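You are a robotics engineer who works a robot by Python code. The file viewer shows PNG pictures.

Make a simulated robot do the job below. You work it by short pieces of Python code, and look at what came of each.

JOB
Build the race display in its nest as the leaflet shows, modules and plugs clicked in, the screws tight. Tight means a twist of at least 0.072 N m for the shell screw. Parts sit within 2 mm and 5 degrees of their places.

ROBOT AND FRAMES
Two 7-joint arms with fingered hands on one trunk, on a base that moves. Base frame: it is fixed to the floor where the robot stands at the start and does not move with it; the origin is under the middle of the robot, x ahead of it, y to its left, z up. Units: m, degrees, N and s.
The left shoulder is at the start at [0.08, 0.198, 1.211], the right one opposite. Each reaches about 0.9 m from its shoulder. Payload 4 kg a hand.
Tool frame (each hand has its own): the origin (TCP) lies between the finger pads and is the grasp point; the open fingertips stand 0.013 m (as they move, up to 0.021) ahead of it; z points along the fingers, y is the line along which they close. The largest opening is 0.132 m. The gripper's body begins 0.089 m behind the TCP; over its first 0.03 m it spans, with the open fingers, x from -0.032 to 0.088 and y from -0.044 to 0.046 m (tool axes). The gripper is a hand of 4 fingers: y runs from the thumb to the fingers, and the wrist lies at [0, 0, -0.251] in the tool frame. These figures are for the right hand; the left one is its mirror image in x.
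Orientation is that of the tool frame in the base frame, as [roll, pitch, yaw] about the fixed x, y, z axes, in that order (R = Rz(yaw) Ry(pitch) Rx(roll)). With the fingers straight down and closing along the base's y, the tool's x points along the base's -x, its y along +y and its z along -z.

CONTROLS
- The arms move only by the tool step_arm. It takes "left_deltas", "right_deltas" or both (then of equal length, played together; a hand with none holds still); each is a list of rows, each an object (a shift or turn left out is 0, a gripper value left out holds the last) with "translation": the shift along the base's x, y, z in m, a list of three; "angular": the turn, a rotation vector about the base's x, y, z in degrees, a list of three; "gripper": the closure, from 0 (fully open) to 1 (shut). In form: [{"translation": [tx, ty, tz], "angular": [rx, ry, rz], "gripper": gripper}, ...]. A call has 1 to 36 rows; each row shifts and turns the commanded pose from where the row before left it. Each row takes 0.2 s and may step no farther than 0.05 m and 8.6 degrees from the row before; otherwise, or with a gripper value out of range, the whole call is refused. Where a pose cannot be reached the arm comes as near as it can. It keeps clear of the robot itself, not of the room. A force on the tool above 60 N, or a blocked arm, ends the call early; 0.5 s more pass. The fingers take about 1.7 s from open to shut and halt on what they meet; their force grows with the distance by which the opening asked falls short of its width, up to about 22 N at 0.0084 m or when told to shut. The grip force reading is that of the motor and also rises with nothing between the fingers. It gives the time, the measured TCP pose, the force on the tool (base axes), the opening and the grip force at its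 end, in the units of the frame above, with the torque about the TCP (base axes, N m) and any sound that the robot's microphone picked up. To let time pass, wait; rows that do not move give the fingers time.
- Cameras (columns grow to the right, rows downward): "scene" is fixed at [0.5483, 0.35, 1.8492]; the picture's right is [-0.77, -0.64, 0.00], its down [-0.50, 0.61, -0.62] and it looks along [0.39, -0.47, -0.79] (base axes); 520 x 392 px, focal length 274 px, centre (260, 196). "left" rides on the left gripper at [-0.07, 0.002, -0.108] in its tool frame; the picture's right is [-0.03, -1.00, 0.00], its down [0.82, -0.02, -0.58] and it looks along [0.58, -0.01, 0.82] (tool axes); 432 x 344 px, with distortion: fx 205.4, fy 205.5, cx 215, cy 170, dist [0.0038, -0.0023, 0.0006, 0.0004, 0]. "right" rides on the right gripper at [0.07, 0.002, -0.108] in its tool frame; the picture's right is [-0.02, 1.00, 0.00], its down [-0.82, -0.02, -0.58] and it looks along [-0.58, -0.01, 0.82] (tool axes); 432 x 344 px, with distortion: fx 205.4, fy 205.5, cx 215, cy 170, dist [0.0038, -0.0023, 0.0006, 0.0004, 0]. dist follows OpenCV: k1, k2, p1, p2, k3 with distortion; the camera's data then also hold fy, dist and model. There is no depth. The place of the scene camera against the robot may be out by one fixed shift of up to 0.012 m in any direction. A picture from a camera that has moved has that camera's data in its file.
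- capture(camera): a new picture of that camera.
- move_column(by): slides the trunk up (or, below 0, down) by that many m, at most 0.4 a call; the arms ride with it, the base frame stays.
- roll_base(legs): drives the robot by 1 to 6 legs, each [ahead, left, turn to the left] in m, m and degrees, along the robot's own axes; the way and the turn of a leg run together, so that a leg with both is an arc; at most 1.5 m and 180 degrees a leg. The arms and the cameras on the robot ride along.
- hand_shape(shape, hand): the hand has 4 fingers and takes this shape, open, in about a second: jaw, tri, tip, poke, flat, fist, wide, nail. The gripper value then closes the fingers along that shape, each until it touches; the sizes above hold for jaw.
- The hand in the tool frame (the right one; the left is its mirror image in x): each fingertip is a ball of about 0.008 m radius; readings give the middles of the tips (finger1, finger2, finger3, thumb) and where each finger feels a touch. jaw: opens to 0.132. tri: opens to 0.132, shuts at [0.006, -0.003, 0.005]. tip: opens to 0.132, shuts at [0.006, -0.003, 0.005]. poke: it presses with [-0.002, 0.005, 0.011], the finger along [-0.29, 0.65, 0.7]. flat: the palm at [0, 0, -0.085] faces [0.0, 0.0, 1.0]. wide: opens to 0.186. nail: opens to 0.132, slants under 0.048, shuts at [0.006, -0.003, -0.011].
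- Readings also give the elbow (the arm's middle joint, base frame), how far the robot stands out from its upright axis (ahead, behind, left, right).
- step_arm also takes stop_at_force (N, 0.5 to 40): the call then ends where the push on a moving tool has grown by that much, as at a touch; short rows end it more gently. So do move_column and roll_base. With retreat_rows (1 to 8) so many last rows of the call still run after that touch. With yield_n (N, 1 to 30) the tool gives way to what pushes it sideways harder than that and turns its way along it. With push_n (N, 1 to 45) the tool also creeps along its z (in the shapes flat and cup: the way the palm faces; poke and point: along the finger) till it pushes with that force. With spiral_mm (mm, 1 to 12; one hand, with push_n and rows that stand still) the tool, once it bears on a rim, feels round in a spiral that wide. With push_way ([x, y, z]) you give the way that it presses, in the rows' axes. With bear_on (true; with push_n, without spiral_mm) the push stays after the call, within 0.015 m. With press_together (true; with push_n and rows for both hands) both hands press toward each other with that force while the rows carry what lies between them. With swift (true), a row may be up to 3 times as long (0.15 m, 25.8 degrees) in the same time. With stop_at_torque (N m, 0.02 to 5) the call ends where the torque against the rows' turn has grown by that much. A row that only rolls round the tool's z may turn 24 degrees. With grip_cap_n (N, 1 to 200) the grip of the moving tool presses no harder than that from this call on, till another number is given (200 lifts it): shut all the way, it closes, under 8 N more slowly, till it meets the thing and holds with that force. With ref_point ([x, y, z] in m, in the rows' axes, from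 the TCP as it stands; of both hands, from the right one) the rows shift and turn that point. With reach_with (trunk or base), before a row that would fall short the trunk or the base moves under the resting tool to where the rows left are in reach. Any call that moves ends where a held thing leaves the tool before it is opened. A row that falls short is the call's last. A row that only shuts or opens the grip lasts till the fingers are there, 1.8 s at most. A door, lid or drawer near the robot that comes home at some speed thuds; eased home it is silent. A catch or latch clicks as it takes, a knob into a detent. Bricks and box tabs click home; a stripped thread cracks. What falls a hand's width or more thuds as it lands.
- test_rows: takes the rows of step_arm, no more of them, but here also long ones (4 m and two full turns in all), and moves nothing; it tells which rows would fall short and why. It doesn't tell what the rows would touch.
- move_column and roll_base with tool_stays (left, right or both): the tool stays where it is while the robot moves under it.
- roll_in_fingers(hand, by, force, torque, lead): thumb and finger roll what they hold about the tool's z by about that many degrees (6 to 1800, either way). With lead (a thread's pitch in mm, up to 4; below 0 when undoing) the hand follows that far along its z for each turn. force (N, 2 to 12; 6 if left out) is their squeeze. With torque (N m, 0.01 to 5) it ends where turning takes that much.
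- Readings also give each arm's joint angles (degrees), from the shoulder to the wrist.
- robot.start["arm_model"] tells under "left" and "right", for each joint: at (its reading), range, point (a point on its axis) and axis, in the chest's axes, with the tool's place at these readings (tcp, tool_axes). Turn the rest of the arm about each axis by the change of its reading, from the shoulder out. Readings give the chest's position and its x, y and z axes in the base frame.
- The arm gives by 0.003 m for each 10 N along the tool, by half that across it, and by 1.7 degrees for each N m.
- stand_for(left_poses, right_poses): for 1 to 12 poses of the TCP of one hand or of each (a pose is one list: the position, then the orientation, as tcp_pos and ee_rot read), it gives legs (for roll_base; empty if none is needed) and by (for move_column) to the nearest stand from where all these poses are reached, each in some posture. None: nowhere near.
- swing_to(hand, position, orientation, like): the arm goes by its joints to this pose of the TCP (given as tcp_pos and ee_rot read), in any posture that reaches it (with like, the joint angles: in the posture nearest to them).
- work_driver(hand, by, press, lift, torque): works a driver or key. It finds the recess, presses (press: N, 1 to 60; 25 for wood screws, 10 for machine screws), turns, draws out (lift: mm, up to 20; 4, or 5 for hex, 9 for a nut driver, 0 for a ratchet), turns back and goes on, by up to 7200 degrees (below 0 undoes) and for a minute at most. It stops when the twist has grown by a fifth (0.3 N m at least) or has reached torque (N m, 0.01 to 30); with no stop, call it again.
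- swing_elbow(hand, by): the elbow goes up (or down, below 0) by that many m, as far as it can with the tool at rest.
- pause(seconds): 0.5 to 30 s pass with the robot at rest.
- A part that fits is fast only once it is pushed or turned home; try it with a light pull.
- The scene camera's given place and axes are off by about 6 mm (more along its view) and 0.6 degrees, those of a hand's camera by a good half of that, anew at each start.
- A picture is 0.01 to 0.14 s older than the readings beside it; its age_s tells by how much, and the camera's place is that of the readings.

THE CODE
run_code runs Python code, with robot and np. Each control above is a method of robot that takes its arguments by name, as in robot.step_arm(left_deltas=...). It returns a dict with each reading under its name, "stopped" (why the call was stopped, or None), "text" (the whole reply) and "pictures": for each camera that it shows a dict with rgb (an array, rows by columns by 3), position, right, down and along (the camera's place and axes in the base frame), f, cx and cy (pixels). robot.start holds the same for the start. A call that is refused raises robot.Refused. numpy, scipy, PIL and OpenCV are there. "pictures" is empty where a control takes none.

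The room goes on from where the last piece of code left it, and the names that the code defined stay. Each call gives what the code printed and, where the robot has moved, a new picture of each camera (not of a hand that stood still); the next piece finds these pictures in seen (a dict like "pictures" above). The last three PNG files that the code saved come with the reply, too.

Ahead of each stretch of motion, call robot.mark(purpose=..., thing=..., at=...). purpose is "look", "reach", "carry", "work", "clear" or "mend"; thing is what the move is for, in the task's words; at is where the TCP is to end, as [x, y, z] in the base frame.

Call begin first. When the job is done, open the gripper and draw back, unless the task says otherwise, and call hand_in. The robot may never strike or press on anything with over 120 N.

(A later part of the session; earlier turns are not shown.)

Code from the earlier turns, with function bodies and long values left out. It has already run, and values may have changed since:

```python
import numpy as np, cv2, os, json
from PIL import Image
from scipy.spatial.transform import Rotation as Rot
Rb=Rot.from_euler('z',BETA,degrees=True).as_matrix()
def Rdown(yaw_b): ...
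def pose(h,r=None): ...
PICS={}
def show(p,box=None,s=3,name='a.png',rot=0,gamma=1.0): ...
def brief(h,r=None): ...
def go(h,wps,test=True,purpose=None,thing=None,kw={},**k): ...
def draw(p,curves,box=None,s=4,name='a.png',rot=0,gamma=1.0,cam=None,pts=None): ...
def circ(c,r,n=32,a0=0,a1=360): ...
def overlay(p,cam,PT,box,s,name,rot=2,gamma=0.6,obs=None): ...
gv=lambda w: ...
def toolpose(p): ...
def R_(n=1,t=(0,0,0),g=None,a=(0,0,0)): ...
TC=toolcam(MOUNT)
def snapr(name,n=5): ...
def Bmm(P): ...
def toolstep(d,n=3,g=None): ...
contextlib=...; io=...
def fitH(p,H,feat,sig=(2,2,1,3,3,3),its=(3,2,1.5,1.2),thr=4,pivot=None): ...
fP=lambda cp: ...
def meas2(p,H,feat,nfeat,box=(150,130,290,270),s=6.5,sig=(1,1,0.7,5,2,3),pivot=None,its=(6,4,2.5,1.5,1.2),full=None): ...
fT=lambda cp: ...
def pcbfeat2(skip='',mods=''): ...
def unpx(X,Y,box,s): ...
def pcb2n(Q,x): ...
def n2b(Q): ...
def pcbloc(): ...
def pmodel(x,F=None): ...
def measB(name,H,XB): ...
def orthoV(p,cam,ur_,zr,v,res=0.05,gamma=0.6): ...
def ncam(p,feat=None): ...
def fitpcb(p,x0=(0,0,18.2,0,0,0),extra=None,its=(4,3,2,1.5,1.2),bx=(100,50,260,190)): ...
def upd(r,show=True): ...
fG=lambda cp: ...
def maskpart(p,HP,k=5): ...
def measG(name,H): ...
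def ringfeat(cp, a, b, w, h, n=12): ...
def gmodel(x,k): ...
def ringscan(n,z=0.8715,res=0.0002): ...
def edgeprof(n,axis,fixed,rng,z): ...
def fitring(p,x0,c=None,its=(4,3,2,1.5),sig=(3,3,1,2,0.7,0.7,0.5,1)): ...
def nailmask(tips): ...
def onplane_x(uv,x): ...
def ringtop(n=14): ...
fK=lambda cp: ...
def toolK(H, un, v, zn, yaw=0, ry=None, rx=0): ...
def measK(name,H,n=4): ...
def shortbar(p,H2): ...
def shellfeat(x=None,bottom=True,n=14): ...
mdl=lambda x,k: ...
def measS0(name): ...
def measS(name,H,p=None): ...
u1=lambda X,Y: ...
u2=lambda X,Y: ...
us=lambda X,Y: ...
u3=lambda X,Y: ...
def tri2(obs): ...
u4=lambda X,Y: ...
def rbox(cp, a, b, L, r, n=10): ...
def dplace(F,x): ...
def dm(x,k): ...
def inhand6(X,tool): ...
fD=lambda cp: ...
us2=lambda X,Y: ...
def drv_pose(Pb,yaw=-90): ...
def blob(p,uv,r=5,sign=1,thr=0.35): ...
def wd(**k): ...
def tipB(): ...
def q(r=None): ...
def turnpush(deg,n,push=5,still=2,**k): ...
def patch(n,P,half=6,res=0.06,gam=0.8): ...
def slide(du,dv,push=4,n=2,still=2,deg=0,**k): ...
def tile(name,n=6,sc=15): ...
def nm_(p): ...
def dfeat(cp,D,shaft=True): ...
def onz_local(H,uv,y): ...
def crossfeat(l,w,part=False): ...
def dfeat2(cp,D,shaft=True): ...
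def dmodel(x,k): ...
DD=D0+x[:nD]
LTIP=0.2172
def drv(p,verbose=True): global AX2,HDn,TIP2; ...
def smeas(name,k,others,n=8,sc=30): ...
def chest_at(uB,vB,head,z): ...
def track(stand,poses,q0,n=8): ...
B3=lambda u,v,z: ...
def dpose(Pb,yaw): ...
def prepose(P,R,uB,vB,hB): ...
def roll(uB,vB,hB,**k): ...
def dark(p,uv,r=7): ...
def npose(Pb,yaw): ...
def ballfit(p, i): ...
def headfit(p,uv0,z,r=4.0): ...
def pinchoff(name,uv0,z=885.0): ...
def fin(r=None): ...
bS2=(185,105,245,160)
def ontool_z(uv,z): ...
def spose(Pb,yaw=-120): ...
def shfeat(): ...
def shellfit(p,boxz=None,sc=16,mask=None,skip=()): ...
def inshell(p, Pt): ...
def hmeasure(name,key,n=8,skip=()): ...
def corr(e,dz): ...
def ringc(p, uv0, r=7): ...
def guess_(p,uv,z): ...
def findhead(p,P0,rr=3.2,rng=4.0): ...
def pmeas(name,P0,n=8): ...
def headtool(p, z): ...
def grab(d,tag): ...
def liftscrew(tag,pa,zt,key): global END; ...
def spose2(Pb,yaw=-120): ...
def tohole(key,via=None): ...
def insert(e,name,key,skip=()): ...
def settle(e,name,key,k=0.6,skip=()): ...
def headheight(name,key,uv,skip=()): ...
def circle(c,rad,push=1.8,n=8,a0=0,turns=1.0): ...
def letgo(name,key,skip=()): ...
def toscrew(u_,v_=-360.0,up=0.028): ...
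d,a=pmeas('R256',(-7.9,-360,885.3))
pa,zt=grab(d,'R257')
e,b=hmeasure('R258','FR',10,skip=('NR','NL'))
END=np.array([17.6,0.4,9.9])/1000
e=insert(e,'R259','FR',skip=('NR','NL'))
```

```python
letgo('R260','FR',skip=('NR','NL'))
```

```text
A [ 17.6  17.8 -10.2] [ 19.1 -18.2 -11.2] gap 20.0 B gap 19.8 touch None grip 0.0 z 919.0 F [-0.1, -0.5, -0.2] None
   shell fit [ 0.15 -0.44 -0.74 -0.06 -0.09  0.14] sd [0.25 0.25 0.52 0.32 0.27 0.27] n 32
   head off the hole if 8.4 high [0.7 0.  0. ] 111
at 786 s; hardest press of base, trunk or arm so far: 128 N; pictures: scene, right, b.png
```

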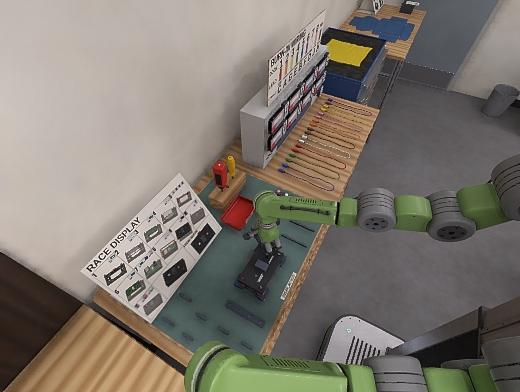

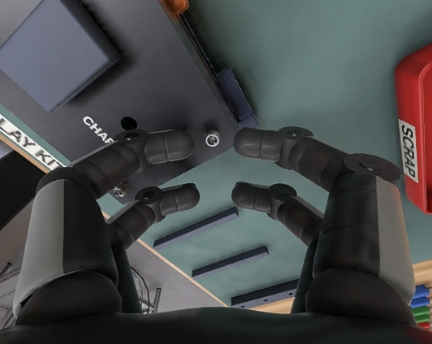

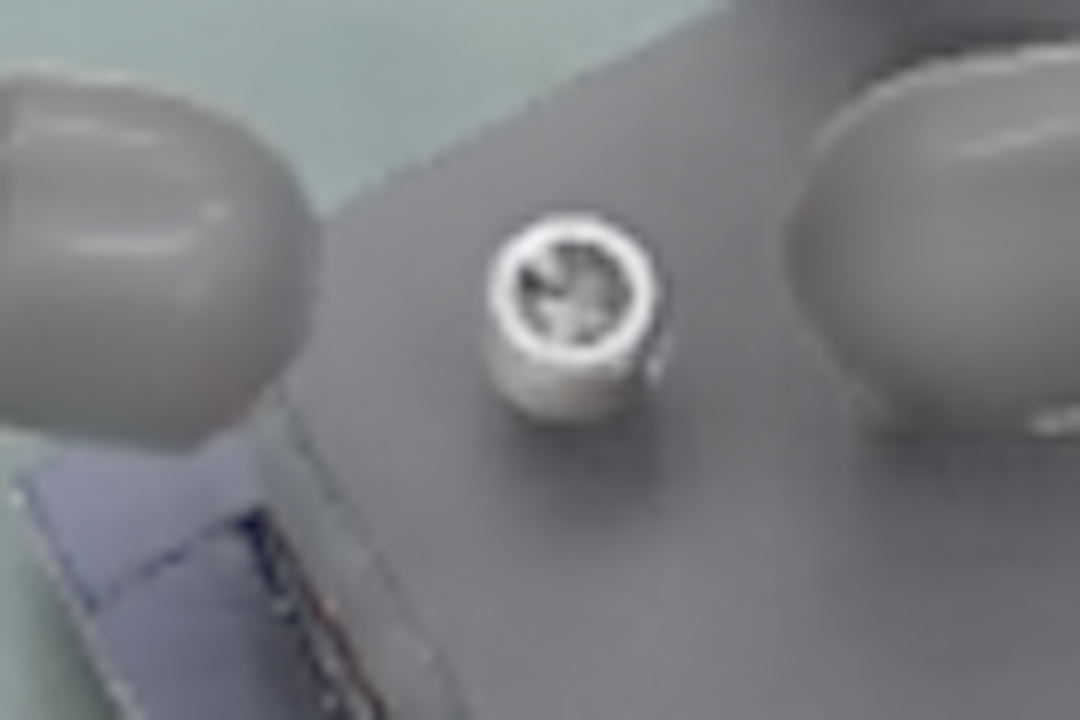

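```python
toscrew(30.9,-360.4,0.024)
d,a=pmeas('R261',(30.7,-361,885.3)); Image.fromarray(a).save('a.png')
```

```text
right B [ 0.0199 -0.3771  0.8892] yaw,tx,ty [-120.2    0.2   -0.1] F [-0.3, 0.7, 0.0] T [0.02, -0.02, -0.03] open 0.0197 grip 0.0 q [15.6, 31.4, 31.3, 19.4, 30.2, -98.3, 44.5]
  > right joints allow a turn about the tool's z of: [130.0, -220.0]
  > hardest press of base, trunk or arm so far: 128 N
  > stops so far: 3
   screw [  31.4 -360.9  885.3] score 126 pinch [  29.6 -360.9  893.3] d [ 1.8 -0.  -8. ]
at 790 s; hardest press of base, trunk or arm so far: 128 N; pictures: scene, right, a.png
```

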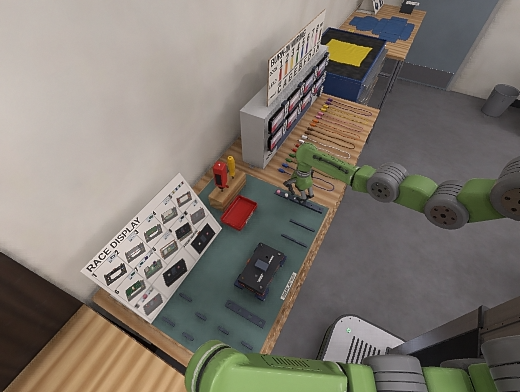

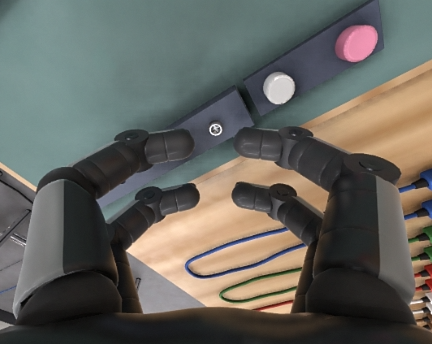

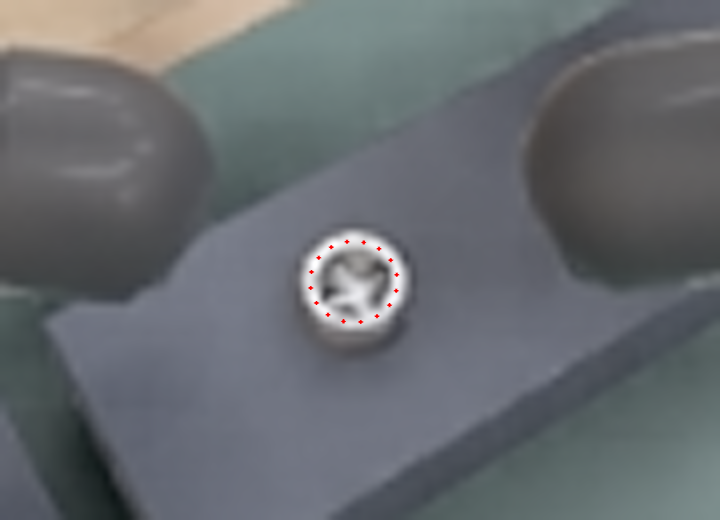

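```python
pa,zt=grab(d+np.array([0.2,0.3,0]),'R262')
Image.fromarray(liftscrew('R262',pa,zt,'FL')).save('a.png')
```

```text
A [ 18.7  17.5 -11.3] [ 19.1 -18.2 -11.2] gap 19.7 B gap 19.8 touch [[18.2, 15.8, -3.3], None, None, [17.1, -16.3, -3.5]] grip 0.0 z 878.7 F [0.5, 0.5, 3.8] [0.21, 0.03, 0.85]
   A [ 18.2   9.2 -11.3] [ 19.1 -10.4 -10.8] gap 3.6 B gap -4.1 touch [[18.6, 3.7, -5.4], None, None, [18.2, -4.4, -5.9]] grip 4.7 z 878.8 F [-0.7, -0.2, 2.4] [0.0, 0.15, 3.28]
   head [16.4  -1.   -6.66]
   A [ 18.2   9.2 -11.3] [ 17.6 -10.1 -11. ] gap 3.3 B gap -5.0 touch [[15.3, 4.1, -2.8], None, None, [16.8, -4.7, -4.8]] grip 9.1 z 903.9 F [-0.3, -0.4, -0.3] None
   head before [16.4  -1.   -6.66] after [16.9  -0.5  -6.66] slid 1.0
   END [16.6  -0.2   9.94]
at 795 s; hardest press of base, trunk or arm so far: 128 N; pictures: scene, right, a.png
```

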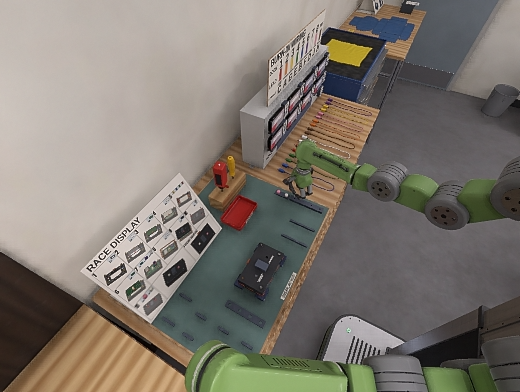

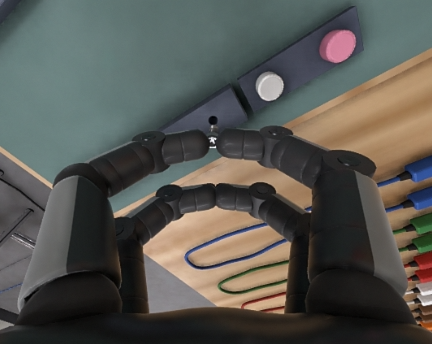

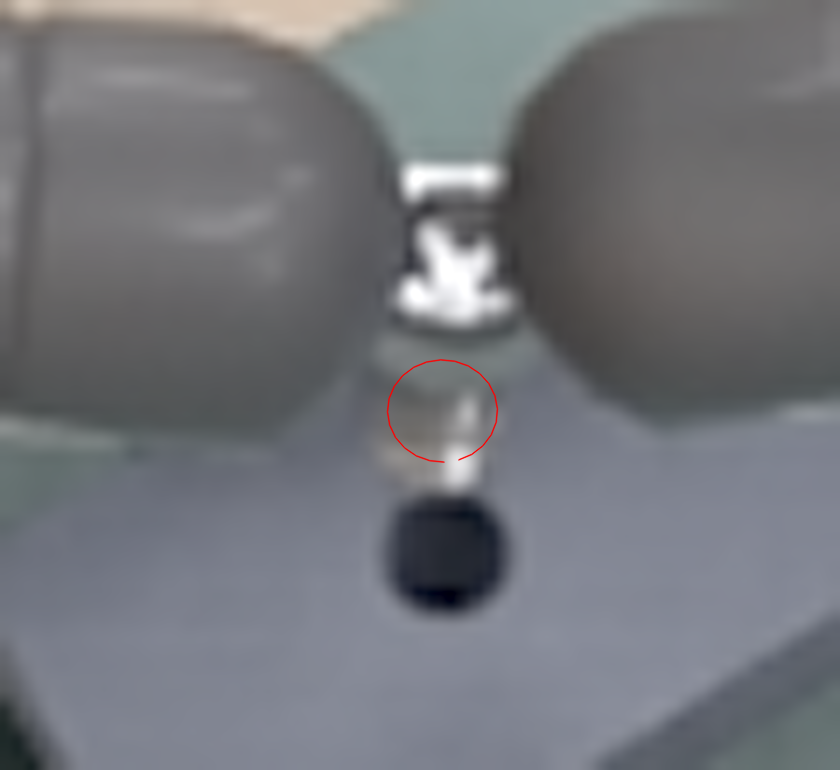

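```python
END=np.array([17.6,0.2,9.9])/1000; HT_=END-np.array([0.0003,0.0003,0.0156])
roll(-0.548,-0.03,0)
tohole('FL',True)
e,b=hmeasure('R263','FL',10,skip=('NR','NL','FR')); 
Image.fromarray(np.hstack([b,draw(PICS['R263'],[],bS2,12,None,2,0.5)])).save('a.png'); print(headtool(PICS['R263'],-5.66))
```

```text
base B [-0.5494 -0.0287] head -0.4 R shoulder [-0.4649 -0.2295  1.4098]
right B [ 0.0684 -0.3777  0.9002] yaw,tx,ty [-120.2   -0.1    0.4] F [0.4, 0.0, 0.9] T [0.02, -0.03, -0.01] open 0.0002 grip 9.1 q [15.3, 31.5, 33.3, 18.6, 30.7, -100.3, 45.7]
   tilt 0.0
right B [0.0288 0.0593 0.9356] yaw,tx,ty [-119.9   -0.3   -0.3] F [0.5, -0.1, -0.2] T [0.01, -0.01, -0.04] open 0.0002 grip 9.3 q [-30.4, 37.4, 33.2, 14.1, 31.2, -101.8, 91.8]
  > right_touch: [[0.0187, 0.0037, -0.0031], -, -, [0.0176, -0.0047, -0.0038]]
  > right joints allow a turn about the tool's z of: [80.0, -270.0]
  > hardest press of base, trunk or arm so far: 128 N
  > stops so far: 3
   A [ 17.8   8.8 -10.8] [18.5 -9.9 -9.6] gap 2.7 B gap -5.0 touch [[18.7, 3.7, -3.1], None, None, [17.6, -4.7, -3.8]] grip 9.3 z 935.6 F [0.5, -0.1, -0.2] None
   shell fit [ 2.3   0.04 -0.02  0.   -0.04 -0.32] sd [0.23 0.28 0.99 0.35 0.35 0.38] n 18
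   end rel. hole [-3.51 -1.3  10.51]
[17.   -0.5  -5.66]
at 801 s; hardest press of base, trunk or arm so far: 128 N; pictures: scene, right, left, a.png
```

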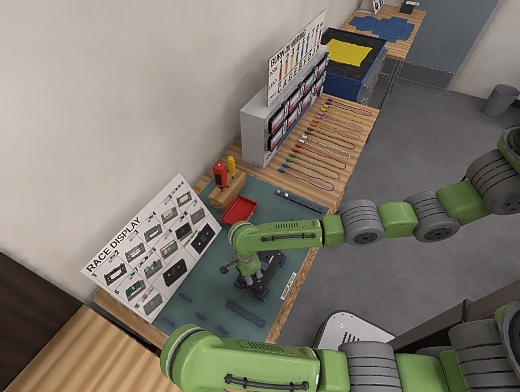

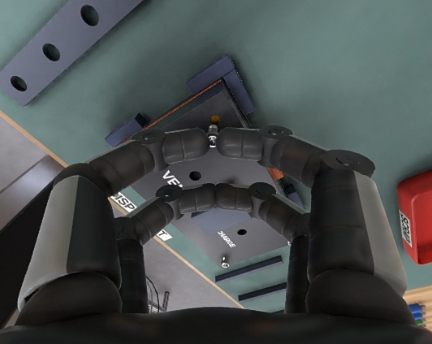

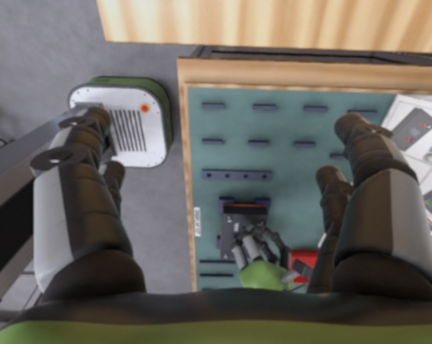

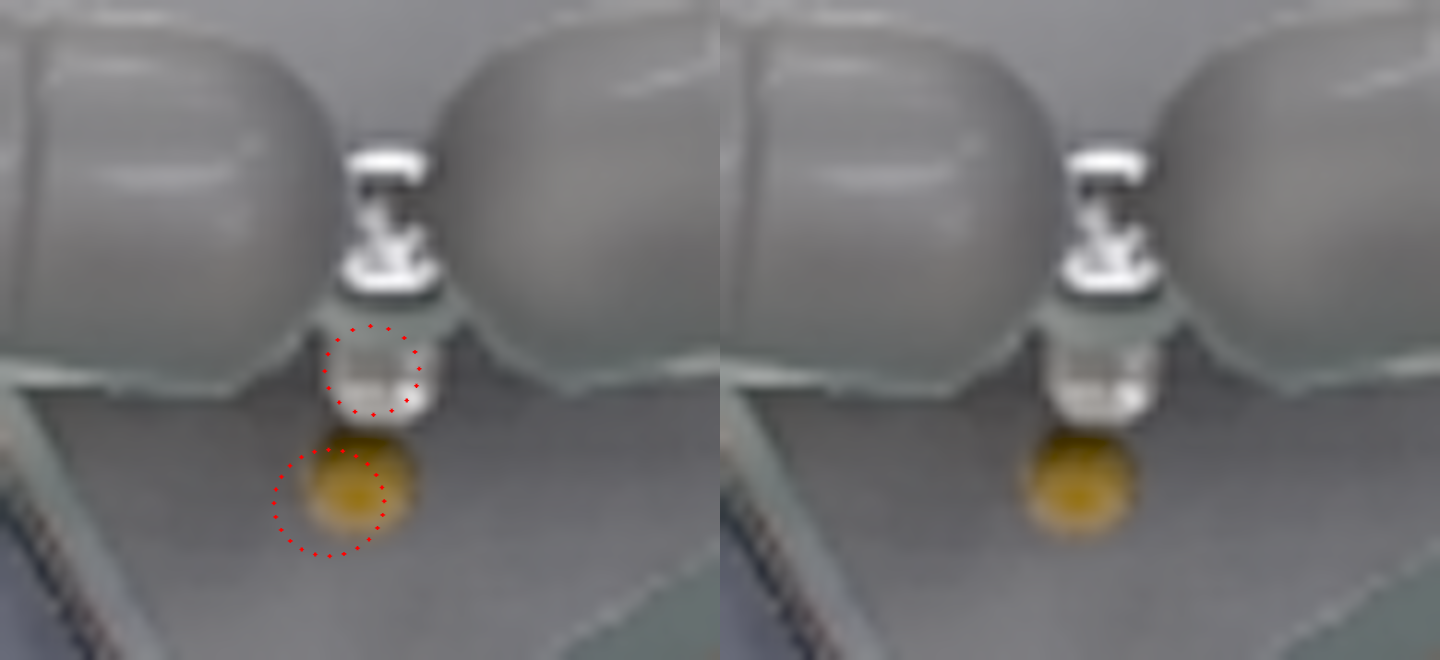

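```python
END=np.array([17.9,-0.2,9.9])/1000
def ehole(name,XY,zt_=0.9151):
    p=PICS[name]; t,R=toolpose(p); h=guess_(p,unpx(*XY,bS2,12),zt_); e=Bmm(t+R@END)-h; print('   hole',h.round(1),'end rel.',e.round(2)); return e
e=ehole('R263',(361,483))
corr(e,-(e[2]-3.2)); fin()
p=snapr('R264',8); t,R=toolpose(p); print(Bmm(t+R@END))
Image.fromarray(draw(p,[circ(END*1000,2.4,24)[0]/1000],bS2,12,None,2,0.5,cam=TC)).save('a.png')
```

```text
hole [ 40.   75.  915.1] end rel. [-1.63 -0.69 10.89]
   A [ 17.8   8.8 -10.8] [18.5 -9.9 -9.6] gap 2.7 B gap -5.0 touch [[17.5, 4.2, -3.1], None, None, [16.6, -5.1, -2.6]] grip 9.2 z 926.2 F [1.2, -0.1, 0.1] None
[ 38.9474  76.3487 917.1688]
at 802 s; hardest press of base, trunk or arm so far: 128 N; pictures: scene, right, a.png
```

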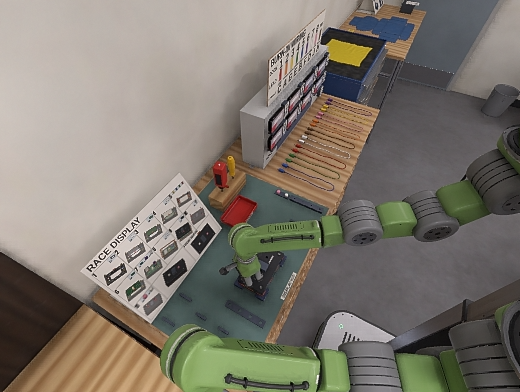

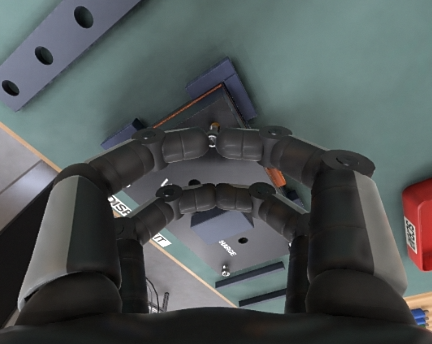

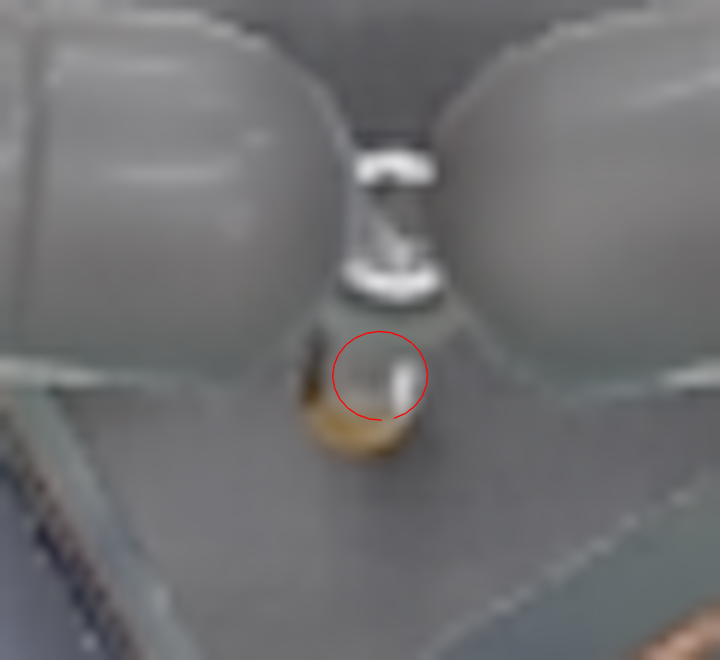

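```python
END=np.array([17.8,0.0,9.9])/1000
e=ehole('R264',(357,405)); z0=pose('right')[0][2]
e=e-np.array([0.1,0,0])
r=upd(robot.step_arm(right_deltas=R_(1,[-e[0]*0.9e-3,-e[1]*0.9e-3,-0.0003])+R_(13,[0,0,-0.001]),stop_at_force=2.2),False); fin(); print('went',round((z0-pose('right')[0][2])*1000,1))
p=snapr('R265',8); t,R=toolpose(p); print(Bmm(t+R@END))
Image.fromarray(draw(p,[],bS2,12,None,2,0.5,cam=TC)).save('a.png')
```

```text
hole [ 40.3  76.4 915.1] end rel. [-1.25 -0.21  2.07]
STOPPED: stopped in row 9 (right hand): the force on the tool changed by as much as was asked; the commanded pose now lies on the row's line, as far along as the tool got
   A [ 17.8   8.8 -10.8] [18.5 -9.9 -9.6] gap 2.7 B gap -5.0 touch [[18.1, 3.7, -4.4], None, None, [18.0, -4.7, -2.6]] grip 9.1 z 920.4 F [0.8, 0.4, 0.2] None
went 5.8
[ 41.4845  75.6375 911.0811]
at 804 s; hardest press of base, trunk or arm so far: 128 N; pictures: scene, right, a.png
```

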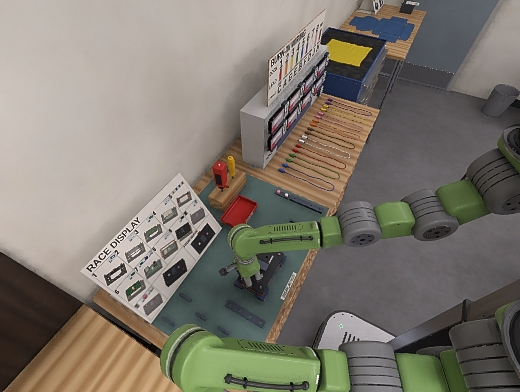

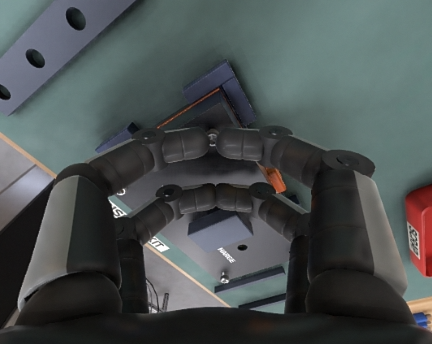

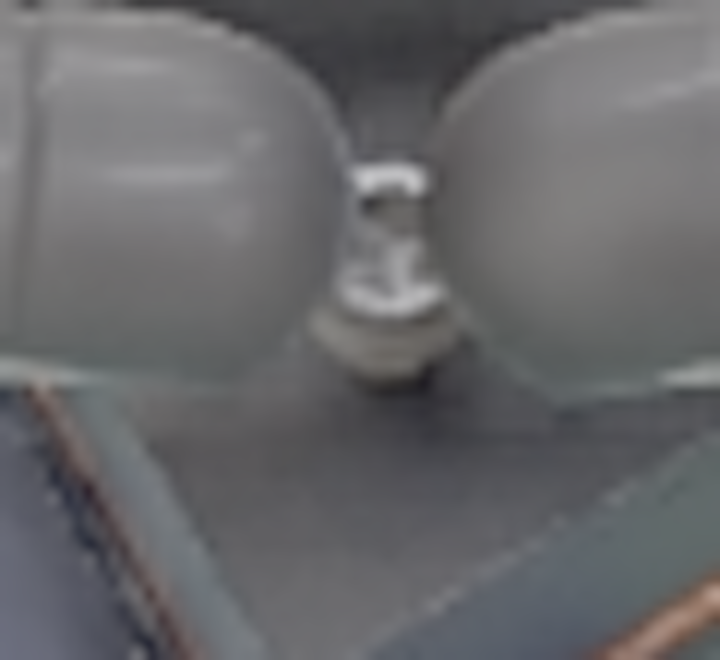

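```python
circle((-0.6,0.4),0.9,a0=150)
p=snapr('R266',8); t,R=toolpose(p); print(Bmm(t+R@END))
Image.fromarray(draw(p,[],bS2,12,None,2,0.5,cam=TC)).save('a.png')
```

```text
A [ 17.8   8.8 -10.8] [ 17.6  -9.4 -11.3] gap 2.2 B gap -5.0 touch [[16.8, 4.0, -3.5], None, None, [16.7, -4.5, -3.8]] grip 9.2 z 918.0 F [2.8, 0.5, 3.3] [2.84, 0.53, 1.27]
went 2.4
[ 42.1696  76.2491 908.3531]
at 807 s; hardest press of base, trunk or arm so far: 128 N; pictures: scene, a.png
```

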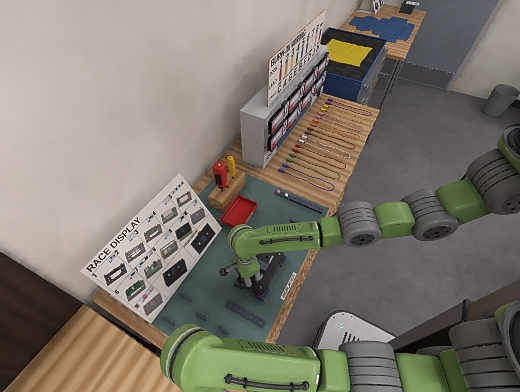

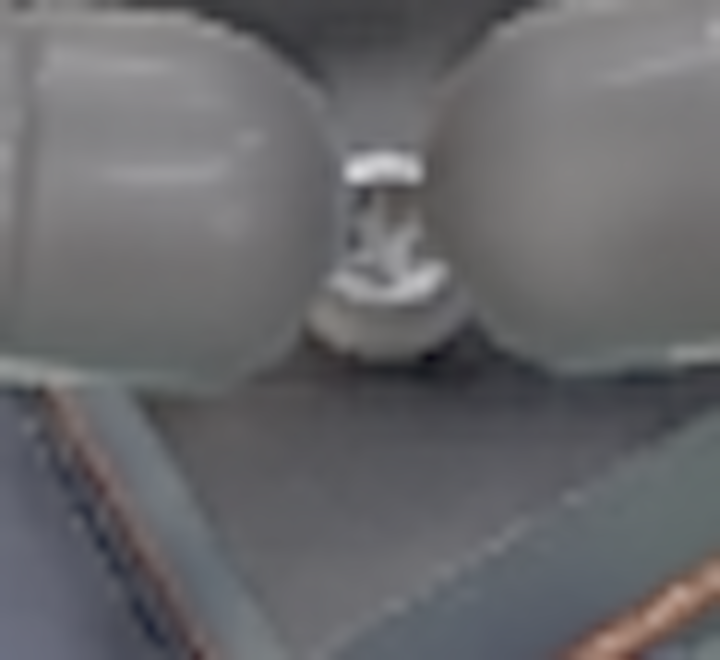

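```python
robot.mark(purpose='clear',thing='shell screw',at=[float(x) for x in pose('right')[0]+np.array([0,0,0.05])])
r=upd(robot.step_arm(right_deltas=R_(1,[0,0,0.0005],g=gv(0.02))+R_(1,g=gv(0.02)))); fin()
p=snapr('R267',6)
t,R0_=pose('right')
Pv=B3(15,-45,1035)
go('right',[(t+[0,0,0.03],R0_),(Pv,Rdown(-112),gv(0.06))],purpose='reach',thing='driver')
p=snapr('R268',10); show(p,None,3,'a.png',rot=2,gamma=0.7)
show(PICS['R267'],(170,105,260,165),12,'b.png',rot=2,gamma=0.5)
```

```text
A [17.6 18.  -9.6] [ 17.4 -18.1 -10.7] gap 20.1 B gap 19.1 touch None grip 0.1 z 918.2 F [0.9, 0.0, 0.2] None
right B [ 0.0153 -0.0447  1.0357] yaw,tx,ty [-112.4    0.1   -0.2] F [0.4, -0.6, 0.3] T [0.0, 0.01, 0.01] open 0.0599 grip 0.1 q [-20.9, 13.4, 67.8, 21.8, 46.4, -128.9, 89.4]
  > right joints allow a turn about the tool's z of: [90.0, -290.0]
  > hardest press of base, trunk or arm so far: 128 N
  > stops so far: 3
at 811 s; hardest press of base, trunk or arm so far: 128 N; pictures: scene, right, a.png, b.png
```

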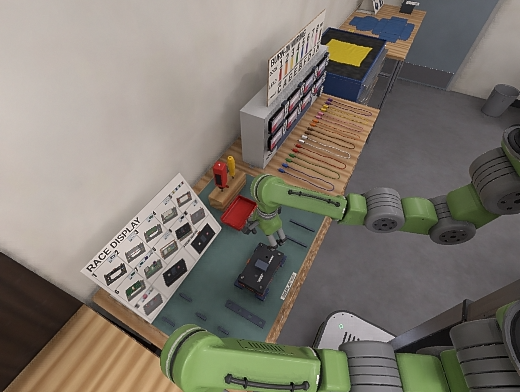

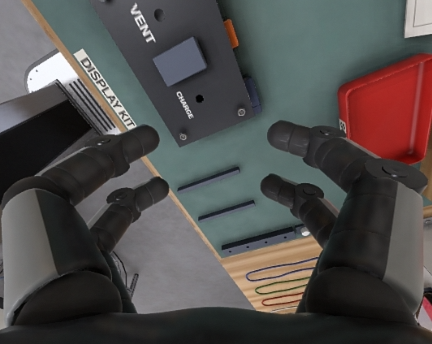

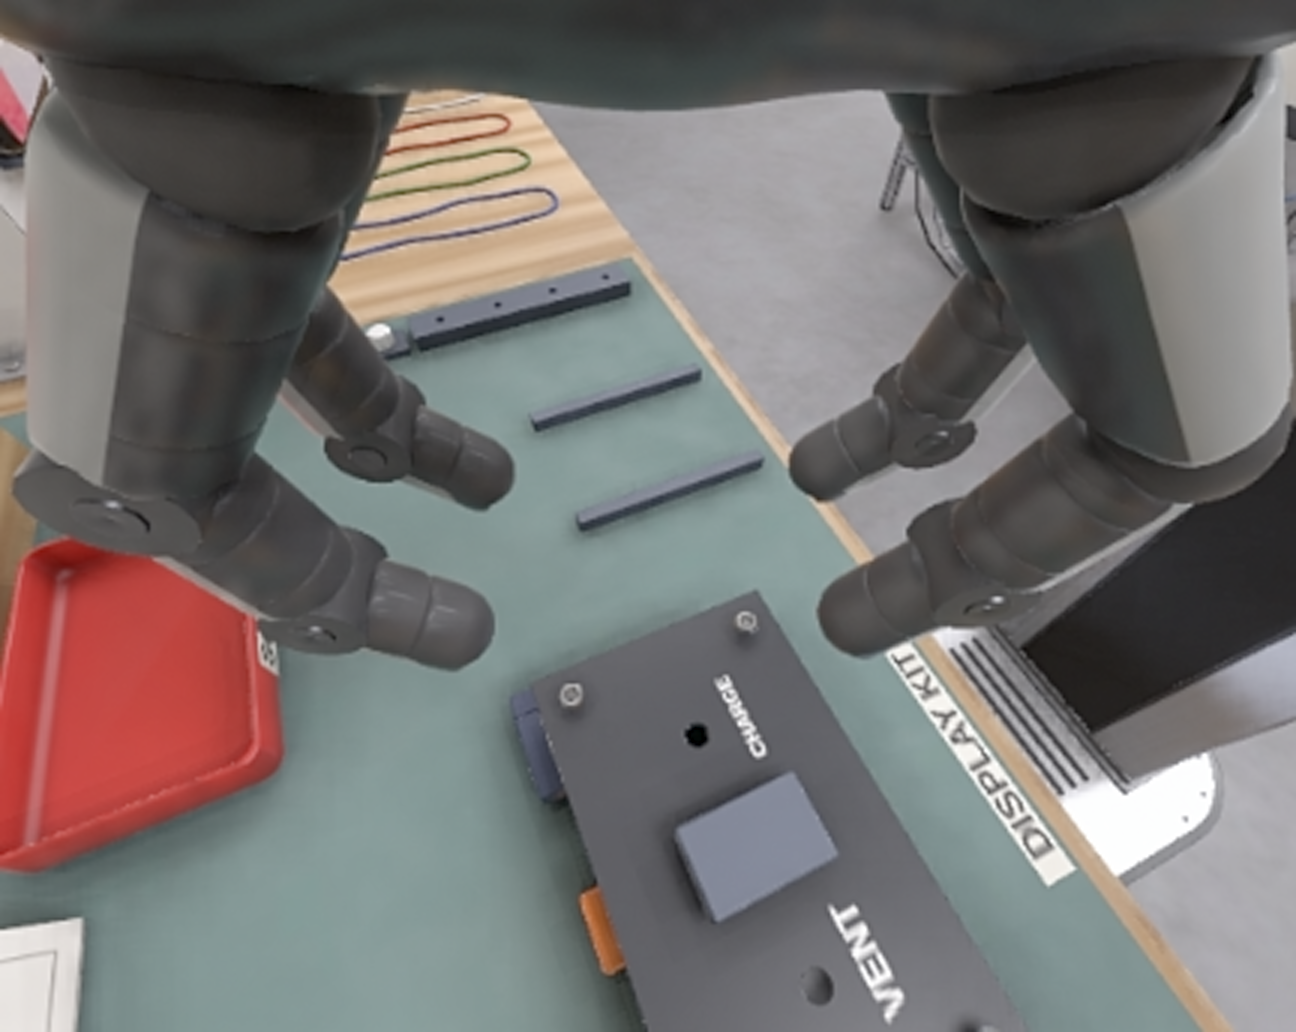

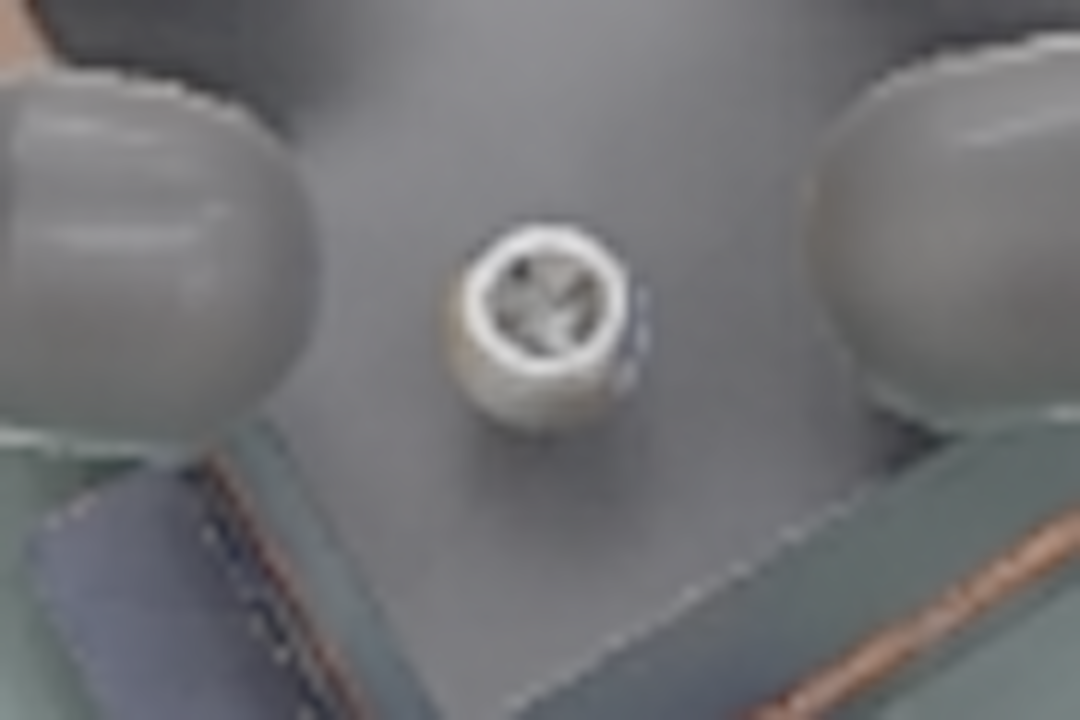

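```python
def drvfit(name,H0,shaft=False,its=(8,5,3,2,1.5)):
    p=PICS[name]; H_=H0
    for k in range(2):
        cp=(TC['position']-H_[0])@H_[1]*1000
        with contextlib.redirect_stdout(io.StringIO()):
            H_,F_,o=fitH(nm_(p),H_,dfeat2(cp,DD,shaft),sig=(4,4,2,2,2,10),its=its if k==0 else (2,1.5,1.2))
    t,R=toolpose(p); top=Bmm(t+R@H_[0]); M=Rb.T@R@H_[1]
    print('top',top.round(1),'yaw',np.degrees(np.arctan2(M[1,0],M[0,0])).round(1),'lean',np.degrees(M[:2,2]).round(1),'n',o[2].sum(),'/',len(o[2]))
    return H_,F_,o,top,M
H0=inhand6([307.5,-204.5,1095.5,15,0,0],toolpose(PICS['R229']))
H_,F_,o,topD,MD=drvfit('R229',H0)
overlay(PICS['R229'],TC,F_,(160,55,260,175),8,'a.png',obs=o);
```

```text
top [ 305.3 -202.9 1099.3] yaw 10.4 lean [-1.3 -1.1] n 105 / 116
at 811 s; hardest press of base, trunk or arm so far: 128 N; pictures: a.png
```

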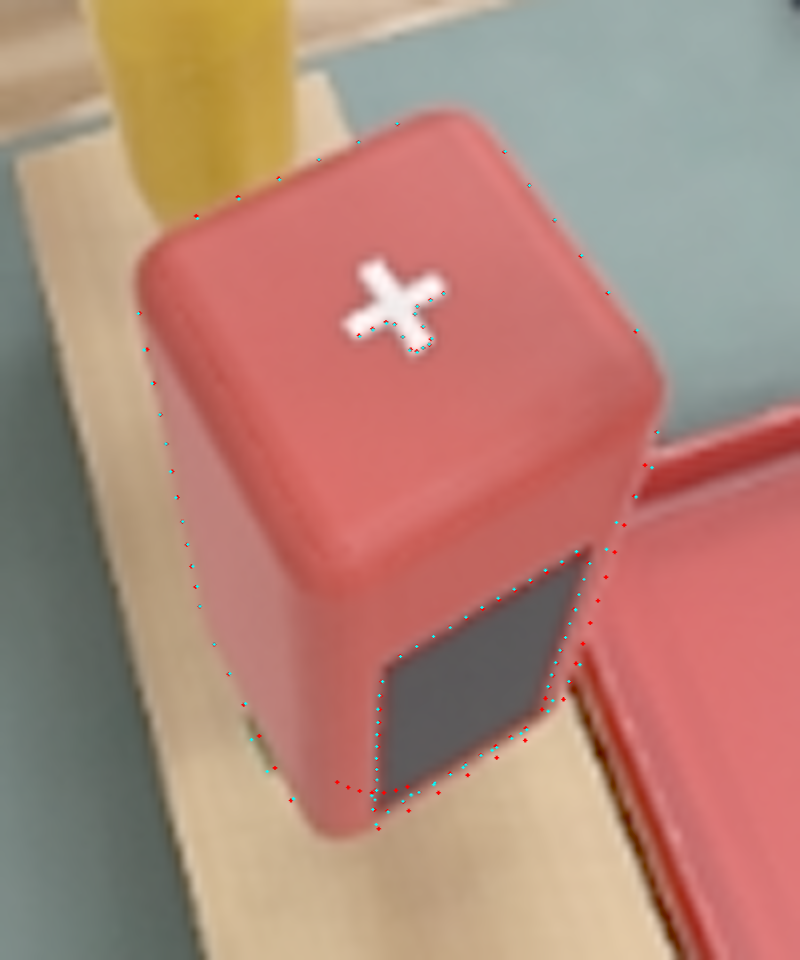

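```python
P=B3(305.5,-204,1135); R=Rdown(-123)
Pp,Rp=prepose(P,R,-0.435,-0.075,15); print(Bmm(Pp))
robot.mark(purpose='reach',thing='driver',at=[float(x) for x in B3(305.5,-204,1016)])
r=upd(robot.hand_shape(shape='jaw',hand='right'))
go('right',[(Pp,Rp,gv(0.08))])
roll(-0.435,-0.075,15)
p=snapr('R269',8); print(p['tips'])
H0=inhand6([305.5,-204,1096,12,0,0],toolpose(p))
H_,F_,o,topD,MD=drvfit('R269',H0); print((H_[0]*1000).round(1))
overlay(p,TC,F_,(160,55,270,185),7,'a.png',obs=o);
```

```text
[ 129.9458 -349.7184 1135.    ]
right B [ 0.1285 -0.35    1.136 ] yaw,tx,ty [-137.9    0.     0. ] F [0.6, -0.2, -0.6] T [-0.01, 0.01, 0.01] open 0.0791 grip 0.1 q [11.3, 53.8, 37.0, 13.9, 48.3, -132.0, 84.8]
  > right joints allow a turn about the tool's z of: [90.0, -270.0]
  > hardest press of base, trunk or arm so far: 128 N
  > stops so far: 3
base B [-0.4343 -0.0751] head 15.6 R shoulder [-0.3028 -0.2457  1.4052]
right B [ 0.3064 -0.2038  1.1335] yaw,tx,ty [-122.5   -0.     0.1] F [0.2, 0.4, 0.9] T [0.02, 0.0, 0.02] open 0.0791 grip 0.0 q [11.3, 53.7, 37.3, 13.8, 48.4, -132.1, 84.8]
[[ 0.0179  0.0481  0.0057]
 [-0.0177  0.0472  0.0051]
 [-0.0179 -0.0476  0.0049]
 [ 0.018  -0.048   0.0055]]
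top [ 305.  -206.  1099.4] yaw 10.6 lean [-1.6 -1.2] n 109 / 116
[-2.7 -0.5 34.2]
at 818 s; hardest press of base, trunk or arm so far: 128 N; pictures: scene, right, left, a.png
```

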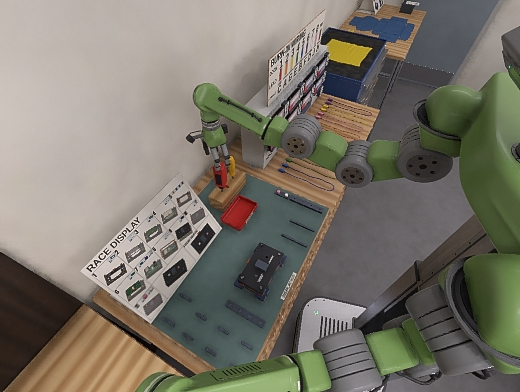

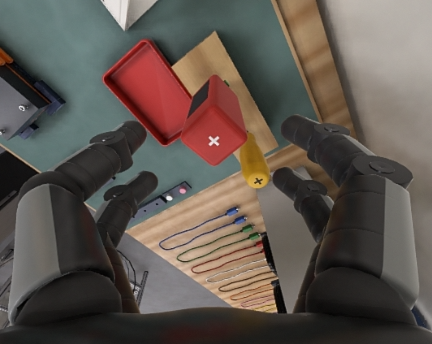

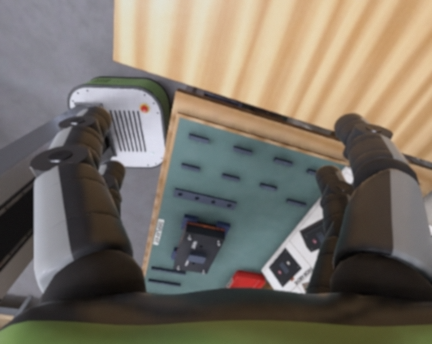

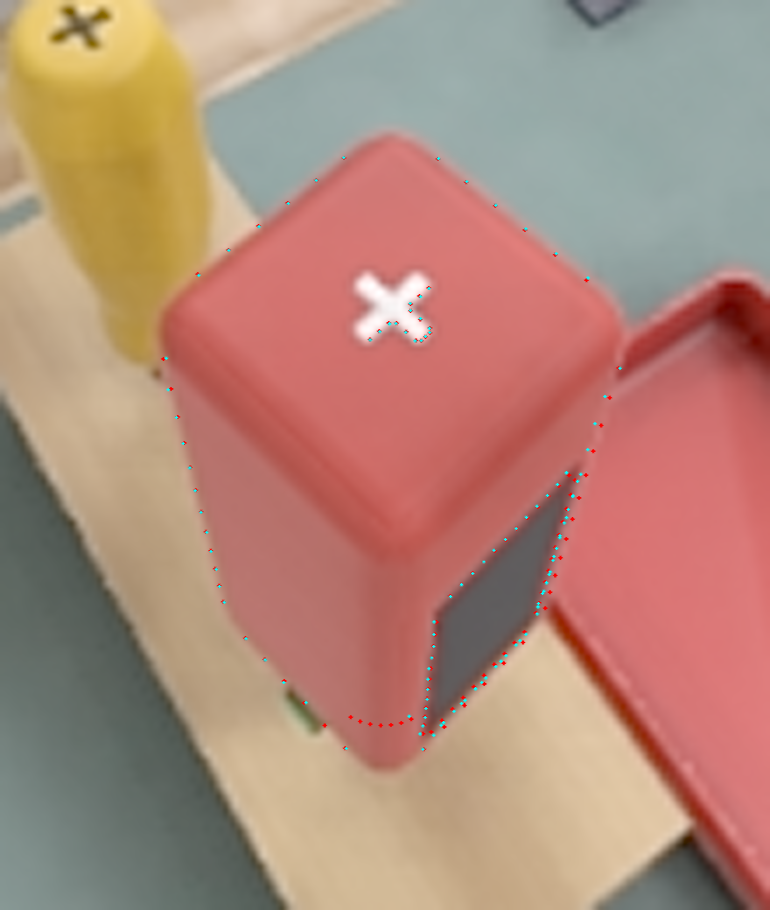

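```python
axd=Rb@np.array([np.radians(1.5),np.radians(1.1),-1.0]); axd/=np.linalg.norm(axd)
R=Rot.align_vectors([axd],[[0,0,-1.]])[0].as_matrix()@Rdown(-124)
Ptop=B3(303.8,-207.0,1095.5); Pg=Ptop+axd*0.080
go('right',[(Ptop-axd*0.012,R),(Pg,R)],vmax=0.025)
p=snapr('R270',8); t,R_t=toolpose(p)
H0=inhand6([303.8,-207,1095.5,11,0,0],(t,R_t)); H0=(H0[0],R_t.T@Rot.align_vectors([-axd],[[0,0,1.]])[0].as_matrix()@R_t@H0[1])
H_,F_,o,topD,MD=drvfit('R270',H0); print('top in tool',(H_[0]*1000).round(1),'at pads',((H_[0]+H_[1]@[0,0,-0.085])*1000).round(1),'twist',np.degrees(np.arctan2(H_[1][0,0],H_[1][1,0])).round(1))
overlay(p,TC,F_,(110,80,320,320),4,'a.png',obs=o);
```

```text
right B [ 0.3041 -0.2059  1.0173] yaw,tx,ty [-123.8    0.9   -1.8] F [-0.5, 1.0, 0.3] T [0.04, 0.01, -0.01] open 0.0791 grip 0.2 q [11.8, 45.7, 28.6, 21.1, 38.7, -114.3, 75.0]
  > right joints allow a turn about the tool's z of: [100.0, -250.0]
  > hardest press of base, trunk or arm so far: 128 N
  > stops so far: 3
top [ 305.9 -206.5 1096.6] yaw 10.5 lean [-1.4 -1.1] n 101 / 116
top in tool [  3.2   2.2 -78.6] at pads [2.9 1.5 6.4] twist 44.3
at 820 s; hardest press of base, trunk or arm so far: 128 N; pictures: scene, right, a.png
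```

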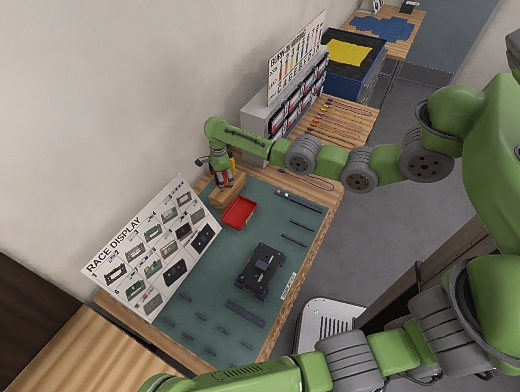

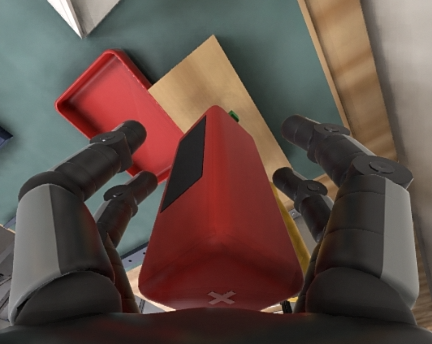

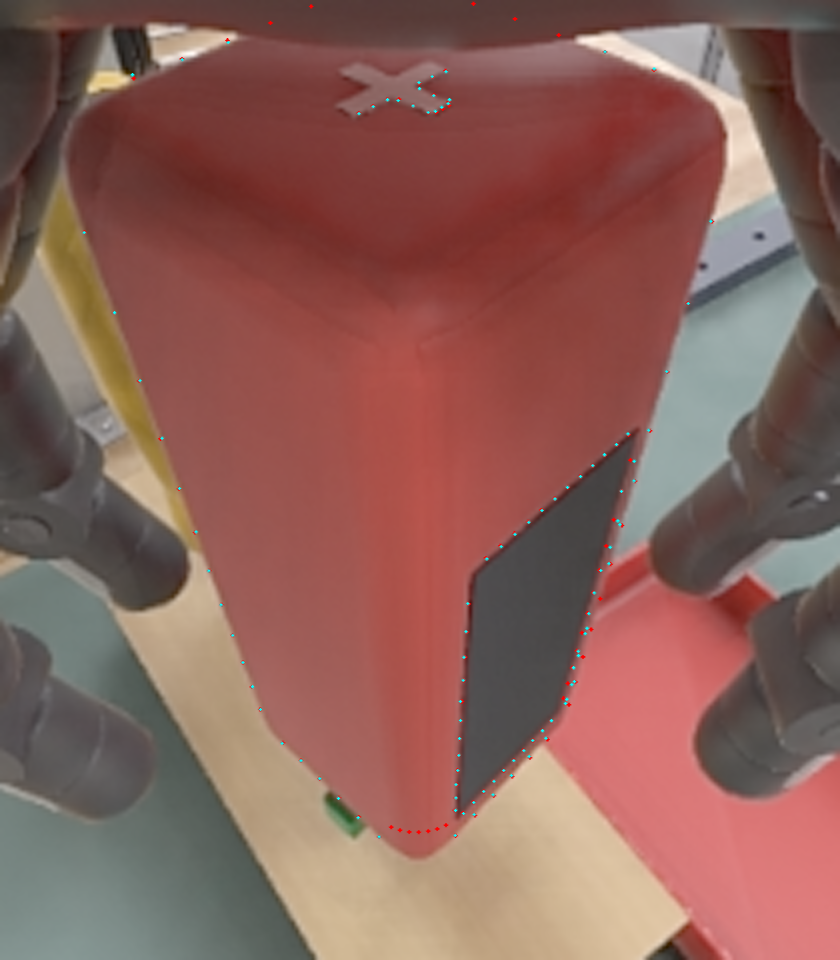

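```python
r=upd(robot.step_arm(right_deltas=toolstep([2.0,1.2,2.2],3,g=gv(0.05))))
r=upd(robot.step_arm(right_deltas=R_(1,g=1.0)+R_(3,g=1.0),grip_cap_n=200)); fin(); print(r['right_fingertips']); brief('right')
p=snapr('R271',8)
H_,F_,o,topD,MD=drvfit('R271',(H_[0]-np.array([0.002,0.0012,0.002]),H_[1])); print('top in tool',(H_[0]*1000).round(1),'tip',((H_[0]+H_[1]@[0,0,-LTIP])*1000).round(1),'twist',np.degrees(np.arctan2(H_[1][0,0],H_[1][1,0])).round(1))
overlay(p,TC,F_,(110,80,320,320),4,'a.png',obs=o);
```

```text
A [17.4 17.4  5.6] [ 18.6 -15.5   5. ] gap 16.9 B gap 23.3 touch [[15.2, 13.0, 4.9], [-14.7, 17.2, 4.0], [-15.5, -15.8, 5.6], [14.8, -12.8, 5.1]] grip 18.4 z 1014.4 F [0.0, 0.1, -0.5] [-0.02, -0.26, 0.08]
[[0.0174, 0.0174, 0.0056], [-0.0173, 0.0199, 0.0041], [-0.0175, -0.0194, 0.0047], [0.0186, -0.0155, 0.005]]
right B [ 0.3064 -0.2036  1.0144] yaw,tx,ty [-123.6    0.9   -1.8] F [0.0, 0.1, -0.5] T [-0.05, 0.03, 0.0] open 0.0218 grip 18.4 q [11.7, 46.9, 27.0, 20.7, 38.1, -113.3, 74.6]
top [ 306.3 -204.1 1096.2] yaw 10.4 lean [-1.1 -0.7] n 80 / 116
top in tool [  1.7   0.9 -81.6] tip [ -0.1  -1.  135.6] twist 44.1
at 825 s; hardest press of base, trunk or arm so far: 128 N; pictures: scene, right, a.png
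```

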